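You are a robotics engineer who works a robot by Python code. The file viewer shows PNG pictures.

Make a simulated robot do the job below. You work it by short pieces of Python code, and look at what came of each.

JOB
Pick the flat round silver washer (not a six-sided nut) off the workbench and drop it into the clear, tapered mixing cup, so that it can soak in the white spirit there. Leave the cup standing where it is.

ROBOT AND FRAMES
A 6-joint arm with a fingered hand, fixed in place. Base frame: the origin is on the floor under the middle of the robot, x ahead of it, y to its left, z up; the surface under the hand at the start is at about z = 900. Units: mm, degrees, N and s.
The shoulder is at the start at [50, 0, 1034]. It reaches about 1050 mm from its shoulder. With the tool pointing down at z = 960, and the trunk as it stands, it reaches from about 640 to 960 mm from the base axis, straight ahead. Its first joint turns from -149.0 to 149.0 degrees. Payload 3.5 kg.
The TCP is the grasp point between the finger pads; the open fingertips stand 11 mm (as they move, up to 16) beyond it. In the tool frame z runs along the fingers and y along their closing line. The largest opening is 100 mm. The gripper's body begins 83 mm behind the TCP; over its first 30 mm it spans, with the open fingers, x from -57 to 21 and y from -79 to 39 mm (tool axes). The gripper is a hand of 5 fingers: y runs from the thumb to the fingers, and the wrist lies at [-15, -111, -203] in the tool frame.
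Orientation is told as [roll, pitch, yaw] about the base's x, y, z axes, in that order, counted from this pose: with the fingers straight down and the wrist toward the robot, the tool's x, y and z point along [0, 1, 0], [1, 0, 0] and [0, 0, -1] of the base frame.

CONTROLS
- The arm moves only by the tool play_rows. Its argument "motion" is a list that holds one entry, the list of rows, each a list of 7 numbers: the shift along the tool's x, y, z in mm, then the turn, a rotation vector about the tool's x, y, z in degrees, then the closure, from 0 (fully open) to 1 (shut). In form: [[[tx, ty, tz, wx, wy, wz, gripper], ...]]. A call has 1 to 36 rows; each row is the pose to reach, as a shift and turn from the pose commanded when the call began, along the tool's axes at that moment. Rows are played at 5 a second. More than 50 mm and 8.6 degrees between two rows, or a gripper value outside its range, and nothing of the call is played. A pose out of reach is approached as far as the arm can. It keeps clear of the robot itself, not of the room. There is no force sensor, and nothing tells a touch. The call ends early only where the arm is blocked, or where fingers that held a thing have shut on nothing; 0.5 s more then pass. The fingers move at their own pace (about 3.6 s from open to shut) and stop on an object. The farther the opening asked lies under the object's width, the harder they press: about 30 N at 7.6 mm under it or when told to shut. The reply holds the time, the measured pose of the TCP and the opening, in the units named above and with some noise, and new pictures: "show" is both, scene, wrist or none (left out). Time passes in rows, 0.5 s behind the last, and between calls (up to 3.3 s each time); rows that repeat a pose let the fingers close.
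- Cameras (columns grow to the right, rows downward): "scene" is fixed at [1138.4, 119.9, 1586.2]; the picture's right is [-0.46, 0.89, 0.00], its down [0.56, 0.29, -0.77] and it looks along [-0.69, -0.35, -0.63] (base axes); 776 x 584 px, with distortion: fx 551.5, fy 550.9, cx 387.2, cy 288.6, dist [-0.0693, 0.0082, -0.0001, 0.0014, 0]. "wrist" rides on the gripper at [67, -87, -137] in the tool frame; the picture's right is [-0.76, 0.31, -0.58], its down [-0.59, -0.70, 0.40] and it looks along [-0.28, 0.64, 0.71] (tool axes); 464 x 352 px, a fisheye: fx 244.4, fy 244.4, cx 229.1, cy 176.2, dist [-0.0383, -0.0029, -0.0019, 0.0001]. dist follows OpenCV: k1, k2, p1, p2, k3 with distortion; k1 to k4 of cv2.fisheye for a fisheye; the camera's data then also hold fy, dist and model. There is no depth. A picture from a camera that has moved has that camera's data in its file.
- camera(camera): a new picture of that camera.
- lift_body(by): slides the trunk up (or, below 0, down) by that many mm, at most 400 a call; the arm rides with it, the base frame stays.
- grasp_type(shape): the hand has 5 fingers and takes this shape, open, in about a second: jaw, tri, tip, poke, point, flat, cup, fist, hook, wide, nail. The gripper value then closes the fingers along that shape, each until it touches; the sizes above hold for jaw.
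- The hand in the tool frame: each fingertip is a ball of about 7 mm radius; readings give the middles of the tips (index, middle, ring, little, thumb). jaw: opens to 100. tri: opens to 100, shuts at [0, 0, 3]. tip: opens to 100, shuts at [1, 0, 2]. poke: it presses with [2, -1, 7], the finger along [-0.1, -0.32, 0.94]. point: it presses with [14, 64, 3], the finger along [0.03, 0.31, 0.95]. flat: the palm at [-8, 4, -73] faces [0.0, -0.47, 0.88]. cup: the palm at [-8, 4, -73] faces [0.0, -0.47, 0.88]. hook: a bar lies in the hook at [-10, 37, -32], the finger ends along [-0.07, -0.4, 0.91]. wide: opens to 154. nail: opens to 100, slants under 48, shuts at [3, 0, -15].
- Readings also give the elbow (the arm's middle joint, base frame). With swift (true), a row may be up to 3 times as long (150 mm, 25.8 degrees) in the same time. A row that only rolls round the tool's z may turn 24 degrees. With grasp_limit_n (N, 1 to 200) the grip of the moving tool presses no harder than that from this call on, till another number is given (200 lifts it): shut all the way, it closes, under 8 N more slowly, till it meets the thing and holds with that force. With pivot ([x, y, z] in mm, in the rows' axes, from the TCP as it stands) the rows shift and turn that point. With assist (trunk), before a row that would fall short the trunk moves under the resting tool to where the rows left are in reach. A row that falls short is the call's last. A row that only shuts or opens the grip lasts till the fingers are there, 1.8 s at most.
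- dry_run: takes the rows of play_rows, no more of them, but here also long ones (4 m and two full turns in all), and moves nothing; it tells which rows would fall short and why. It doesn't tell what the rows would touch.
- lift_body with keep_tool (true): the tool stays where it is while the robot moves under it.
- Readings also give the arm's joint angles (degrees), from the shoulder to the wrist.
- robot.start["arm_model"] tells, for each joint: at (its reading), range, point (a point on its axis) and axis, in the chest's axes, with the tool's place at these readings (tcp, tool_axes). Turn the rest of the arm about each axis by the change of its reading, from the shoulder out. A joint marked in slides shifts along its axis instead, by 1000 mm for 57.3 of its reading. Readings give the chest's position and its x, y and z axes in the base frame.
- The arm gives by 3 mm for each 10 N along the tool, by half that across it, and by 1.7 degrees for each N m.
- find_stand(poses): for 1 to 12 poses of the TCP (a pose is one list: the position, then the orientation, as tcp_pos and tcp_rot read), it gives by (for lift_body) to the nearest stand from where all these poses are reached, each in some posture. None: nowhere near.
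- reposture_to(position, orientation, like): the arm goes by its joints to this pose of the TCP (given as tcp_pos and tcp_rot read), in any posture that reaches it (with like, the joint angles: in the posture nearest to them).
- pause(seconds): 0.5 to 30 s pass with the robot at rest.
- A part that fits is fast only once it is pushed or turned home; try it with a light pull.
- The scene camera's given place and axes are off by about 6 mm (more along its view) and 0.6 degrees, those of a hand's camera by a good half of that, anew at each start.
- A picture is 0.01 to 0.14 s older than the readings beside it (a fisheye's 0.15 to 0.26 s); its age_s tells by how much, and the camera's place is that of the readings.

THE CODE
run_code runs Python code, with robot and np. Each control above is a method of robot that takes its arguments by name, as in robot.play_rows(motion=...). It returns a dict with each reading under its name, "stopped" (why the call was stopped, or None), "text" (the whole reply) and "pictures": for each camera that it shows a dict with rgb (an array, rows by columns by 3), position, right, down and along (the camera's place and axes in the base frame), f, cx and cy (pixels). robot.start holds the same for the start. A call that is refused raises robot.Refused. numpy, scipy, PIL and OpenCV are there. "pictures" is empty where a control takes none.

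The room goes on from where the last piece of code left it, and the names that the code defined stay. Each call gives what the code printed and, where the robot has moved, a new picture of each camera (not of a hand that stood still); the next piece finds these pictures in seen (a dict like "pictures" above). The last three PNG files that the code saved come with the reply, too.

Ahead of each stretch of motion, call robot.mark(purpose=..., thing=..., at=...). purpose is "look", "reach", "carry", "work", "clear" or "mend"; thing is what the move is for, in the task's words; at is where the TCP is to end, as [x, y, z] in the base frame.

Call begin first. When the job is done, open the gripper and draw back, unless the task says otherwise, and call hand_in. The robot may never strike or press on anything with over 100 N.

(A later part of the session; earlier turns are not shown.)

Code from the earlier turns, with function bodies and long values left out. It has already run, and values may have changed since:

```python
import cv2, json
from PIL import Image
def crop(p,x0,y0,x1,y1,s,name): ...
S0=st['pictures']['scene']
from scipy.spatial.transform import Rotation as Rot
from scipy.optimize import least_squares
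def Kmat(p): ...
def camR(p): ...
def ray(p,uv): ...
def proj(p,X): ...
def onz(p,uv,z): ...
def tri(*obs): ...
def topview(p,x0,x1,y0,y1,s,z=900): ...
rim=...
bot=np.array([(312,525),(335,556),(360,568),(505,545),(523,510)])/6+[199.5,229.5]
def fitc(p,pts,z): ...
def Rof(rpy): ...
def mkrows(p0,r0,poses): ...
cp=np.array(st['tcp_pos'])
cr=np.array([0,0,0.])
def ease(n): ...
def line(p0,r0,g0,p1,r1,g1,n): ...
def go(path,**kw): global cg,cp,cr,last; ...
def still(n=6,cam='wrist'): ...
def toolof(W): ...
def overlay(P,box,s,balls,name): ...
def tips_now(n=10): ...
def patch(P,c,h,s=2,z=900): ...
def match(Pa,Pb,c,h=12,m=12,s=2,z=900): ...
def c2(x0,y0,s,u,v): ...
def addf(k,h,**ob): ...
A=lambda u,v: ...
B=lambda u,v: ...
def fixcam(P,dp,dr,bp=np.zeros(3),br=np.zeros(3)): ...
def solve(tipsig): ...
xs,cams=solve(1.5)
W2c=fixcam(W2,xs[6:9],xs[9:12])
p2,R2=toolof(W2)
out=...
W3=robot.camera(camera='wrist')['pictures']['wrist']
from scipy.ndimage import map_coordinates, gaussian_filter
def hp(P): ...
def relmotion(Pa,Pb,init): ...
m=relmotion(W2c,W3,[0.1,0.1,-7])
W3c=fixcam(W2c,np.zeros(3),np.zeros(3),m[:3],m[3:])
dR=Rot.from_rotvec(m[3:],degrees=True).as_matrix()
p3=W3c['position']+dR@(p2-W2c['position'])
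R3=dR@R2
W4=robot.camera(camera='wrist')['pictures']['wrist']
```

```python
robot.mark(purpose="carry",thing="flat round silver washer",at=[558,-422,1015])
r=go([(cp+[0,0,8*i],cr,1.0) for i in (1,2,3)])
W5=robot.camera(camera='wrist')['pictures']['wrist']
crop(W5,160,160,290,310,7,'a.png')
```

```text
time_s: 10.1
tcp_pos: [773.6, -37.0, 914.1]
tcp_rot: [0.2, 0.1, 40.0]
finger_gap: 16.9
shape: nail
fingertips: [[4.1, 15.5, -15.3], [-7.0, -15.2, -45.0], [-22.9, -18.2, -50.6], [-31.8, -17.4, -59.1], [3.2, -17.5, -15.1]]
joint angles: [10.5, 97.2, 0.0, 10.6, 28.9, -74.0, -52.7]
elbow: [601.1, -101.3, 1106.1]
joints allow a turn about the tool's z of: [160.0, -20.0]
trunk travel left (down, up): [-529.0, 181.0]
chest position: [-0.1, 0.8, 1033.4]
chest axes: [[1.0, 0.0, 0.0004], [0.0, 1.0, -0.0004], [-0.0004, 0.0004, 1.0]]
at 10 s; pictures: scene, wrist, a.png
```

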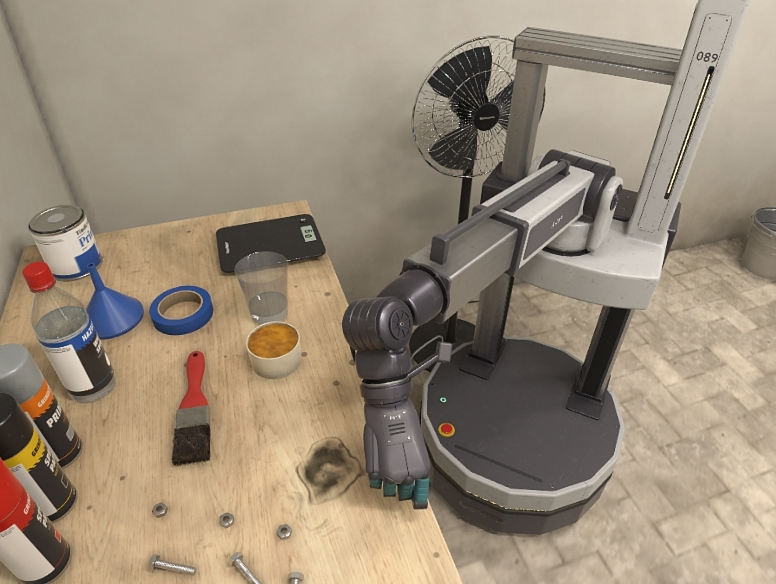

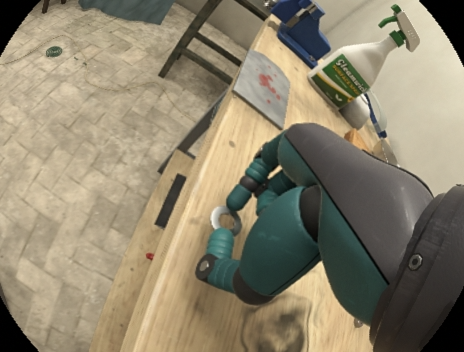

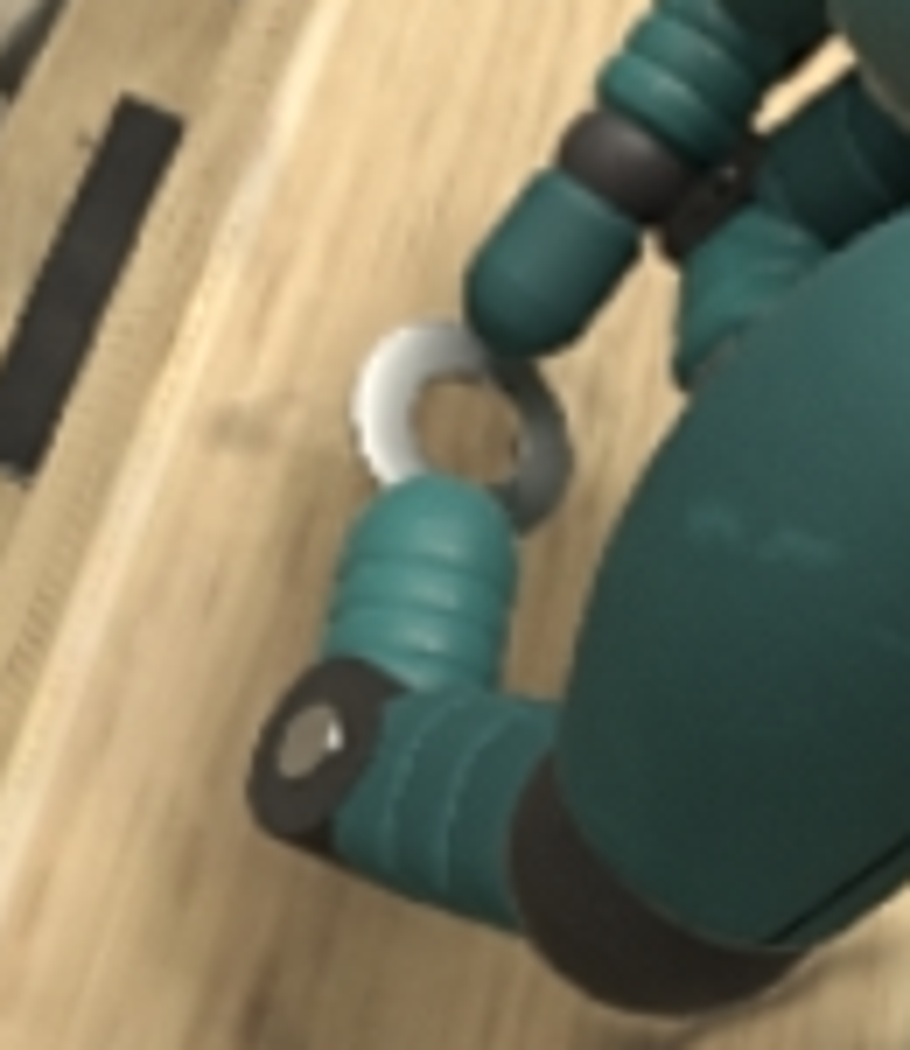

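```python
Sc=cams['S'];print('bot',fitc(Sc,[tuple(u) for u in bot],901))
for z in (1000,1010,1020): print(z,fitc(Sc,[tuple(u) for u in rim],z))
def circ(c,r,z):
    t=np.linspace(0,2*np.pi,80);return np.c_[c[0]+r*np.cos(t),c[1]+r*np.sin(t),np.full(80,z)]
def draw(P,box,s,curves,name):
    x0,y0,x1,y1=box
    im=cv2.resize(P['rgb'][y0:y1,x0:x1],None,fx=s,fy=s,interpolation=cv2.INTER_CUBIC)
    for X,col in curves:
        for u in (proj(P,X)+.5-[x0,y0])*s: cv2.circle(im,tuple(int(round(a)) for a in u),1,col,-1)
    Image.fromarray(im).save(name)
cv=[]
for z,col in ((1000,(255,0,0)),(1010,(0,255,0)),(1020,(0,0,255))):
    c,_=fitc(Sc,[tuple(u) for u in rim],z);cv.append((circ(c,c[2],z),col))
draw(cams['W0'],(120,310,210,352),12,cv,'a.png')
def bez(P,s):
    P=[np.array(a,float) for a in P]
    while len(P)>1: P=[a+(b-a)*s for a,b in zip(P,P[1:])]
    return P[0]
end=np.array([560,-425,1018.])
ctrl=[cp,cp+[0,-15,90],[670,-200,1060],[575,-385,1080],end]
carry=[(bez(ctrl,s),[0,0,40-50*s],1.0) for s in ease(22)]
for p,r_,g in carry: print(p.round(),round(r_[2]))
print(robot.dry_run(motion=[mkrows(cp,cr,carry)])['text'])
```

```text
bot (array([ 560.719, -422.336,   33.288]), np.float64(0.8000225547001442))
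1000 (array([ 549.899, -434.19 ,   46.156]), np.float64(1.050893144426828))
1010 (array([ 559.922, -424.762,   45.371]), np.float64(1.0330256164249307))
1020 (array([ 569.945, -415.335,   44.586]), np.float64(1.0151580884230047))
[774. -37. 916.] 40
[774. -39. 923.] 39
[773. -42. 932.] 37
[770. -48. 944.] 36
[765. -58. 958.] 33
[756. -72. 973.] 31
[745. -92. 988.] 28
[ 730. -116. 1003.] 25
[ 712. -145. 1017.] 22
[ 693. -178. 1029.] 18
[ 672. -213. 1039.] 15
[ 651. -249. 1047.] 12
[ 631. -284. 1051.] 8
[ 613. -317. 1053.] 5
[ 598. -347. 1052.] 2
[ 585. -371. 1048.] -1
[ 576. -391. 1043.] -3
[ 569. -405. 1036.] -6
[ 564. -415. 1029.] -7
[ 562. -421. 1024.] -9
[ 560. -424. 1019.] -10
[ 560. -425. 1018.] -10
every row is in reach
fingertips at the last pose, as now bent (base frame): [[576.0, -423.0, 1034.0], [545.0, -430.0, 1064.0], [539.0, -444.0, 1070.0], [539.0, -453.0, 1078.0], [545.0, -418.0, 1034.0]]
at 10 s; pictures: scene, wrist, a.png
```

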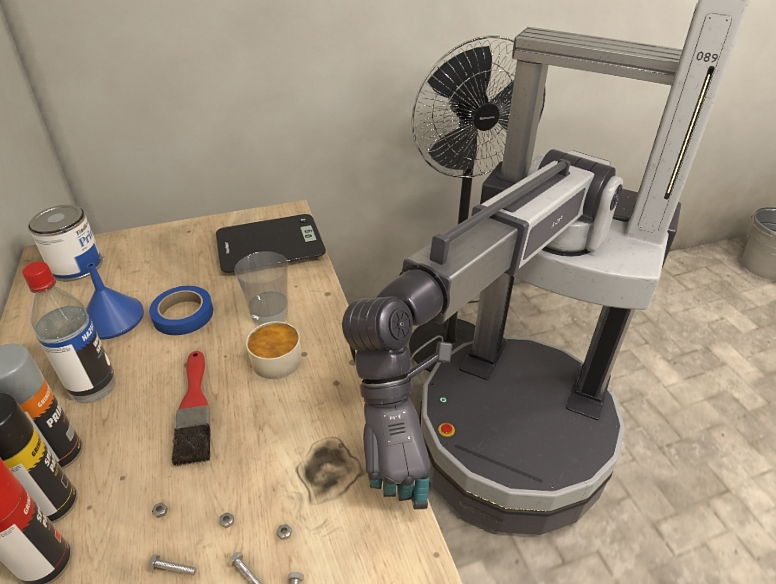

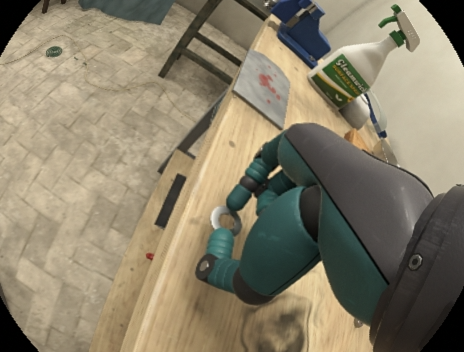

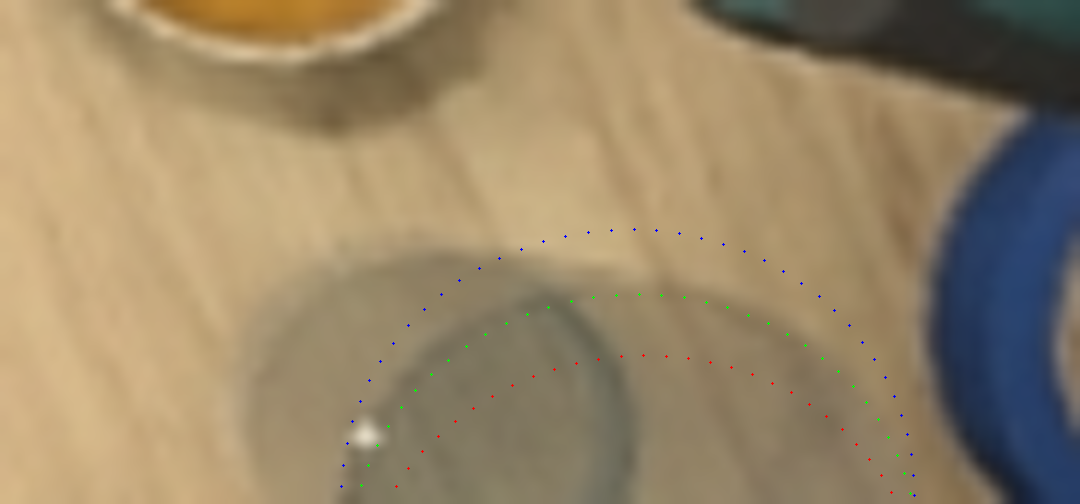

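```python
end=np.array([560,-426,1012.])
ctrl=[cp,cp+[0,-15,90],[670,-200,1060],[572,-392,1082],end]
carry=[(bez(ctrl,s),[0,0,40-50*s],1.0) for s in ease(22)]
t=robot.dry_run(motion=[mkrows(cp,cr,carry)])['text'];assert t.startswith('every row'),t
robot.mark(purpose="carry",thing="flat round silver washer",at=[560,-426,1012])
r=go(carry)
W6=robot.camera(camera='wrist')['pictures']['wrist'];S6=robot.camera(camera='scene')['pictures']['scene']
crop(W6,130,140,310,320,5,'a.png');crop(S6,190,190,350,350,6,'b.png')
```

```text
time_s: 15.4
tcp_pos: [559.4, -426.5, 1013.2]
tcp_rot: [0.0, -0.1, -10.1]
finger_gap: 14.5
shape: nail
fingertips: [[3.1, 14.8, -14.5], [-8.3, -14.9, -45.5], [-22.8, -18.4, -53.0], [-32.0, -18.3, -59.7], [2.8, -16.8, -14.1]]
joint angles: [46.6, 107.3, 0.0, 7.3, 21.6, -77.1, -35.7]
elbow: [381.6, -351.6, 1184.8]
joints allow a turn about the tool's z of: [130.0, -20.0]
trunk travel left (down, up): [-529.0, 181.0]
chest position: [-0.7, 0.1, 1033.4]
chest axes: [[1.0, 0.0, 0.0009], [0.0, 1.0, 0.0003], [-0.0009, -0.0003, 1.0]]
at 15 s; pictures: scene, wrist, a.png, b.png
```

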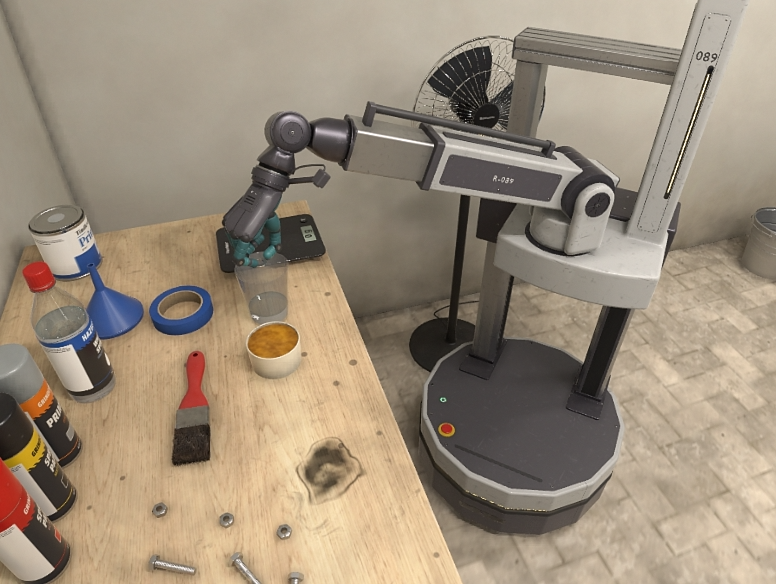

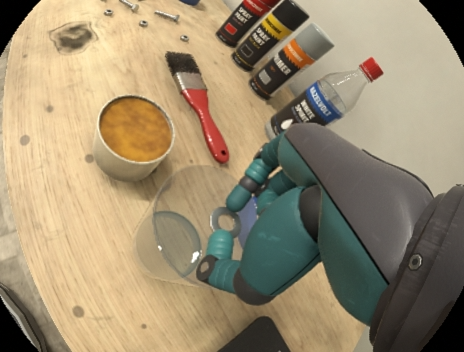

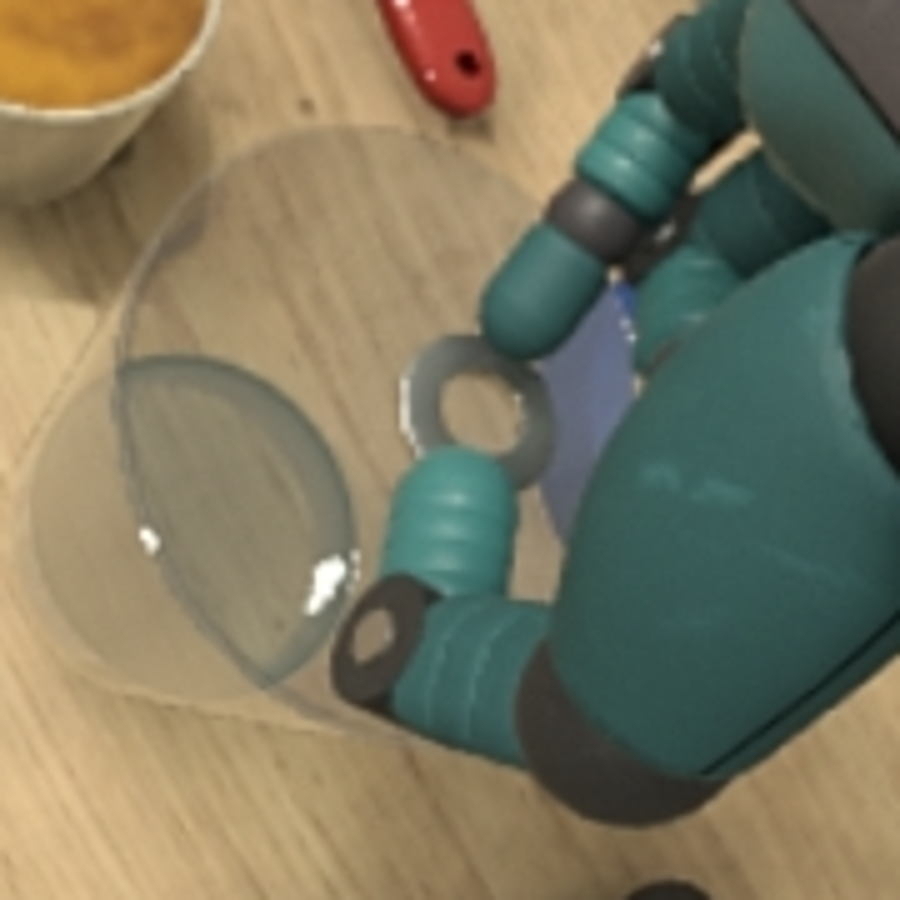

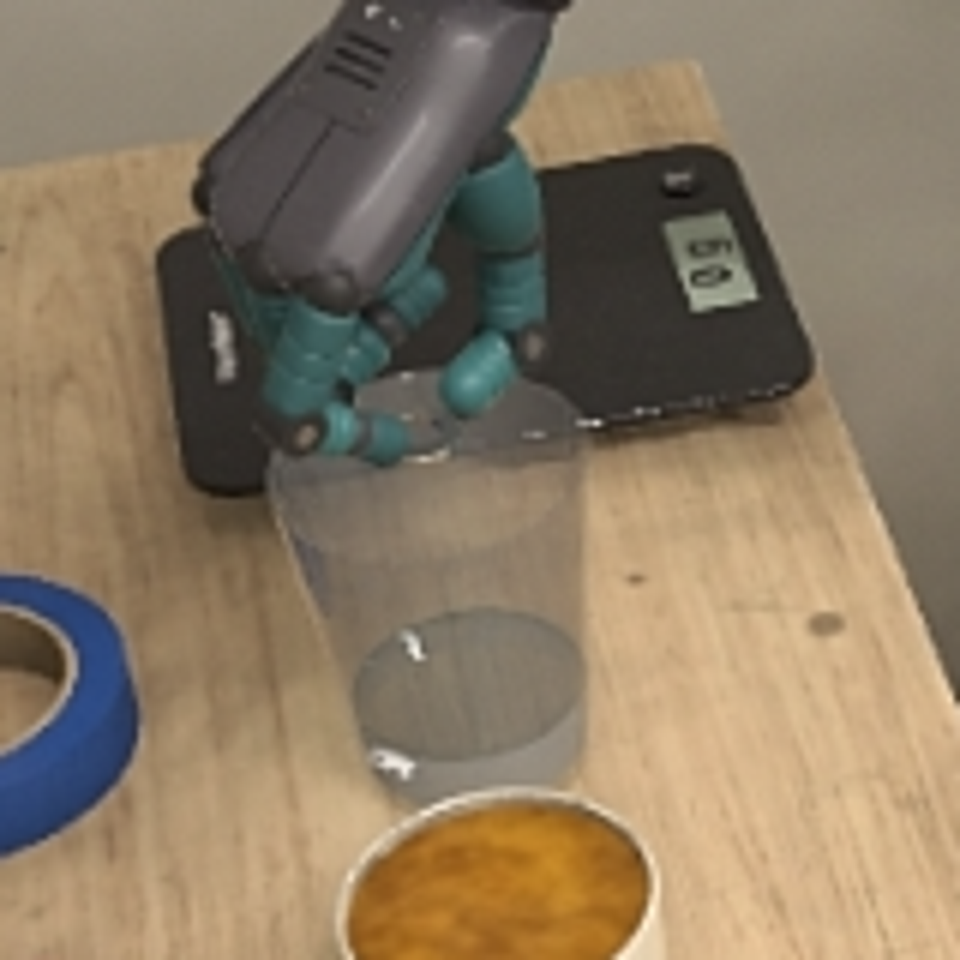

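```python
robot.mark(purpose="clear",thing="flat round silver washer",at=[560,-426,1012])
r=go([(cp,cr,0.6)])
W7=robot.camera(camera='wrist')['pictures']['wrist'];S7=robot.camera(camera='scene')['pictures']['scene']
crop(W7,130,140,310,320,5,'a.png');crop(S7,190,190,350,350,6,'b.png')
```

```text
time_s: 17.0
tcp_pos: [559.3, -426.6, 1013.3]
tcp_rot: [0.0, -0.1, -10.1]
finger_gap: 39.1
shape: nail
fingertips: [[1.7, 27.9, -13.7], [-9.1, -12.3, -33.0], [-23.7, -17.0, -40.2], [-32.8, -16.2, -48.7], [1.9, -27.5, -13.9]]
joint angles: [46.6, 107.3, 0.0, 7.3, 21.6, -77.1, -35.7]
elbow: [381.6, -351.6, 1184.8]
joints allow a turn about the tool's z of: [130.0, -20.0]
trunk travel left (down, up): [-529.0, 181.0]
chest position: [-0.7, 0.1, 1033.4]
chest axes: [[1.0, 0.0, 0.0009], [0.0, 1.0, 0.0003], [-0.0009, -0.0003, 1.0]]
at 17 s; pictures: scene, wrist, a.png, b.png
```

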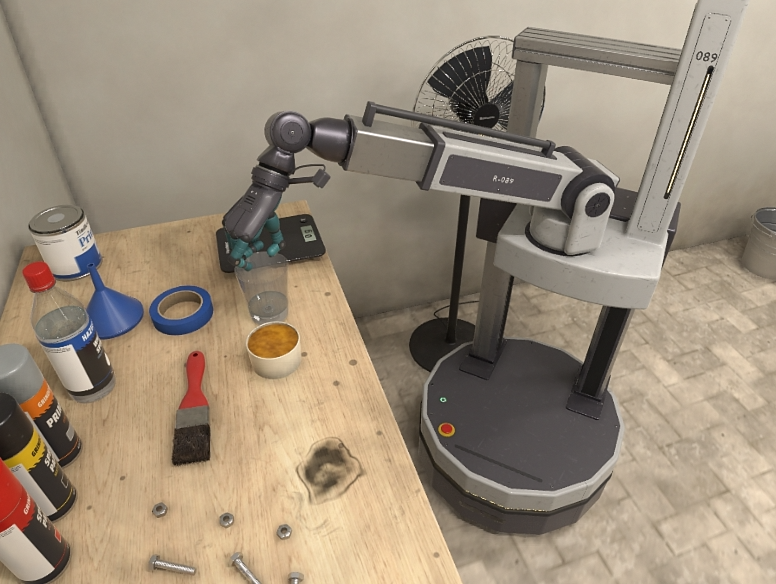

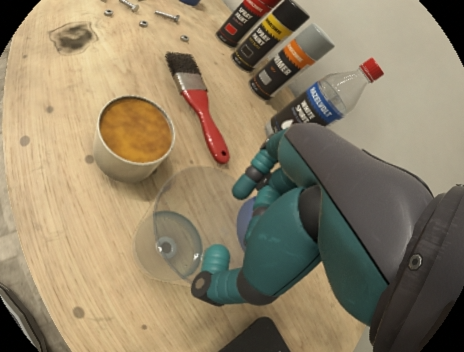

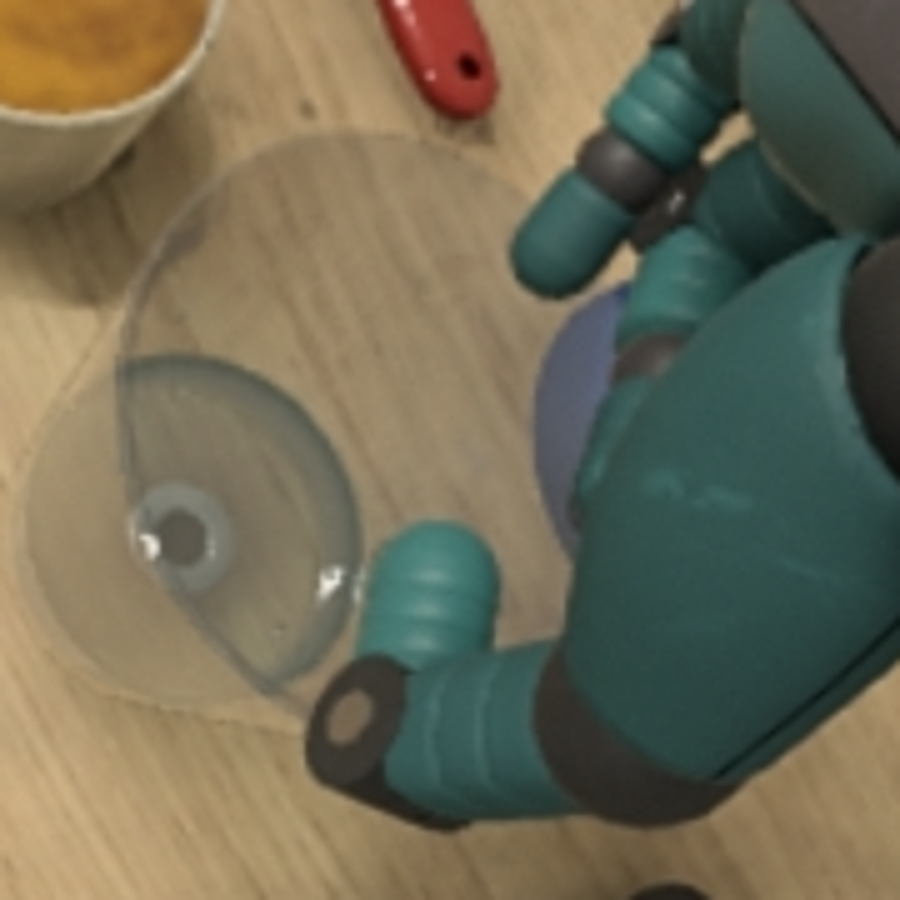

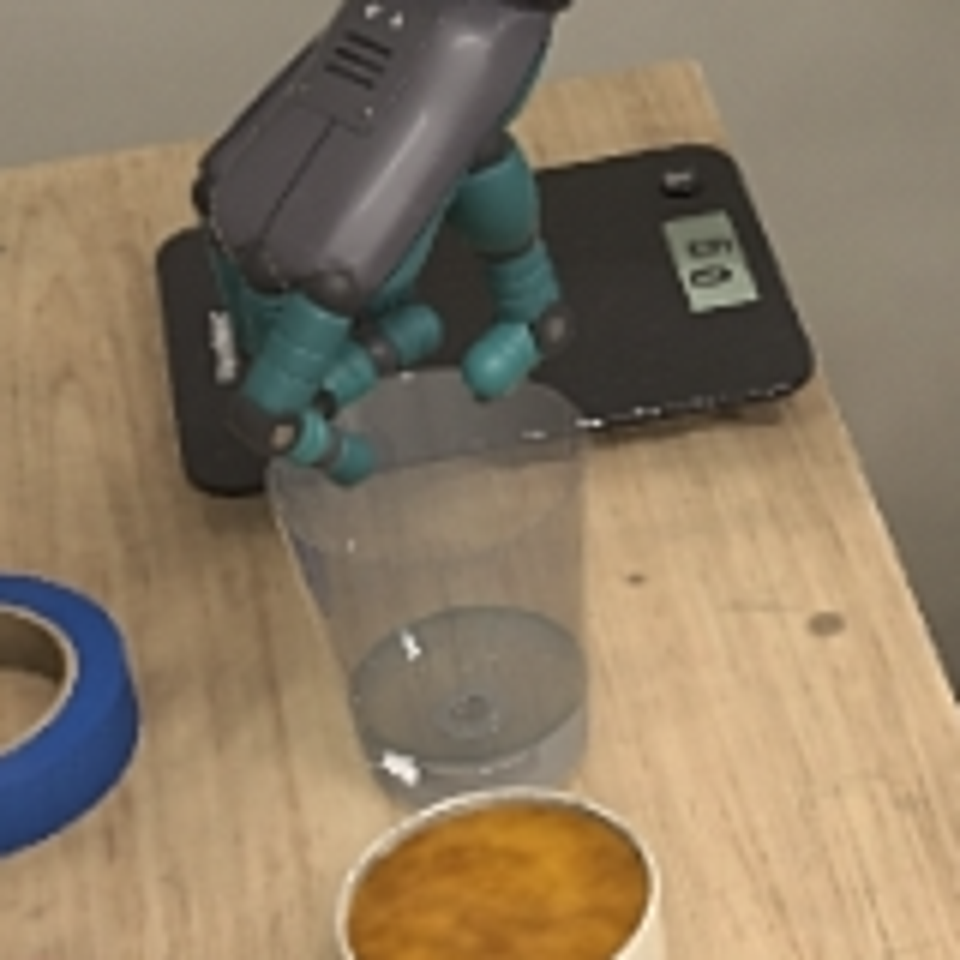

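```python
end=np.array([570,-420,1150.])
up=[(p,r_,g) for (p,r_,_),g in zip(line(cp,cr,0,end,[0,0,-10],0,11),[.6,.6,.5,.35,.2,.1,0,0,0,0,0])]
t=robot.dry_run(motion=[mkrows(cp,cr,up)])['text'];print(t);assert t.startswith('every row')
robot.mark(purpose="clear",thing="clear, tapered mixing cup",at=end.tolist())
r=go(up)
W8=robot.camera(camera='wrist')['pictures']['wrist'];S8=robot.camera(camera='scene')['pictures']['scene']
crop(W8,100,190,240,330,6,'a.png');crop(S8,200,230,340,390,6,'b.png')
Image.fromarray(np.clip(np.abs(S8['rgb'].astype(int)-S0['rgb'])*4,0,255).astype(np.uint8)).save('c.png')
```

```text
every row is in reach
fingertips at the last pose, as now bent (base frame): [[598.0, -422.0, 1165.0], [557.0, -426.0, 1184.0], [550.0, -440.0, 1192.0], [549.0, -449.0, 1200.0], [544.0, -414.0, 1165.0]]
time_s: 19.7
tcp_pos: [570.7, -420.6, 1149.8]
tcp_rot: [0.0, -0.1, -10.1]
finger_gap: 99.4
shape: nail
fingertips: [[0.3, 56.0, -1.4], [-9.1, -12.3, -33.0], [-25.1, -17.5, -39.7], [-32.8, -16.2, -48.7], [-0.1, -57.1, 2.6]]
joint angles: [45.4, 118.7, 0.0, 10.6, 20.5, -87.3, -30.6]
elbow: [397.4, -352.6, 1306.9]
joints allow a turn about the tool's z of: [110.0, -20.0]
trunk travel left (down, up): [-529.0, 181.0]
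chest position: [-0.6, 0.1, 1033.4]
chest axes: [[1.0, 0.0, 0.0009], [0.0, 1.0, 0.0003], [-0.0009, -0.0003, 1.0]]
at 20 s; pictures: scene, wrist, a.png, b.png, c.png
```

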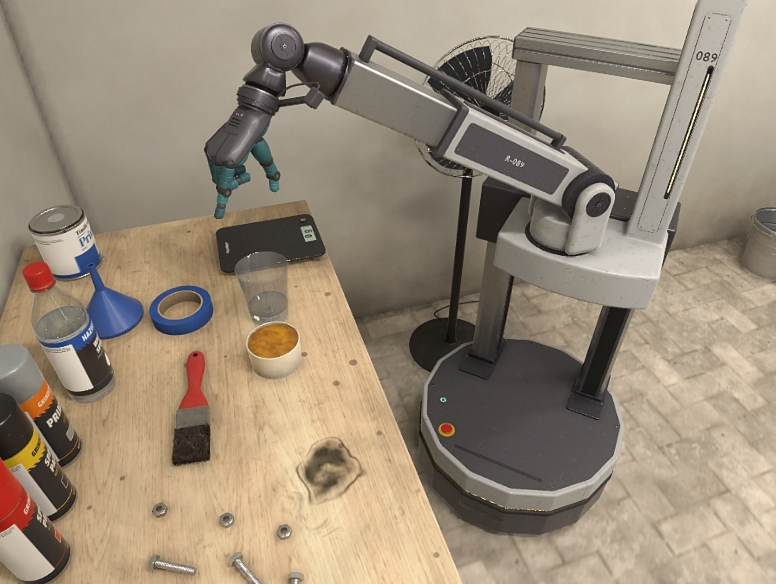

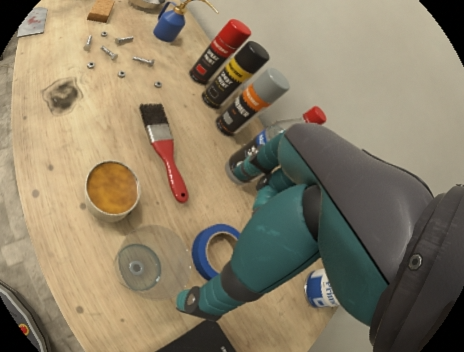

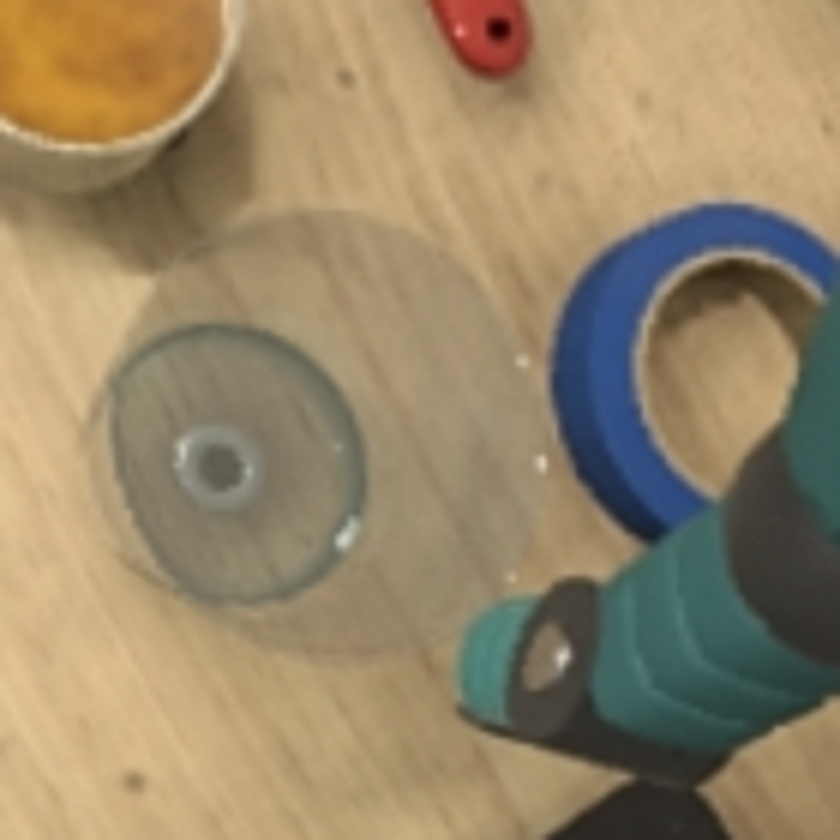

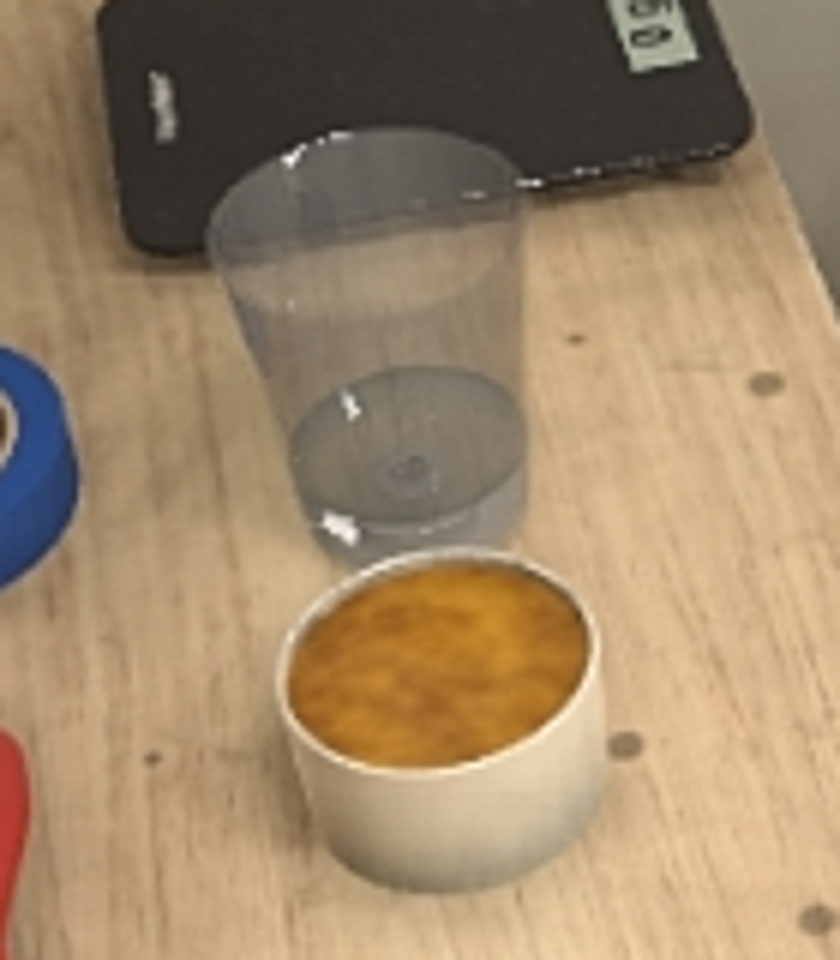

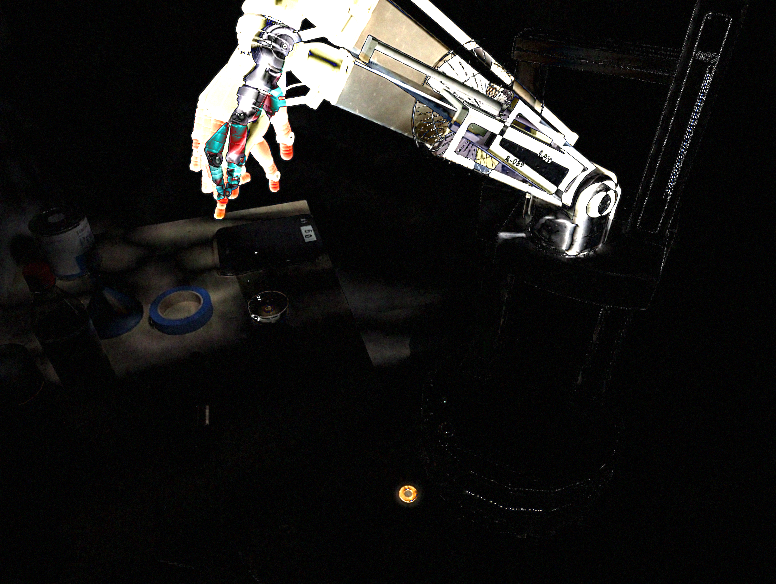

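Request:
hand_in()

```text
Handed in.
```

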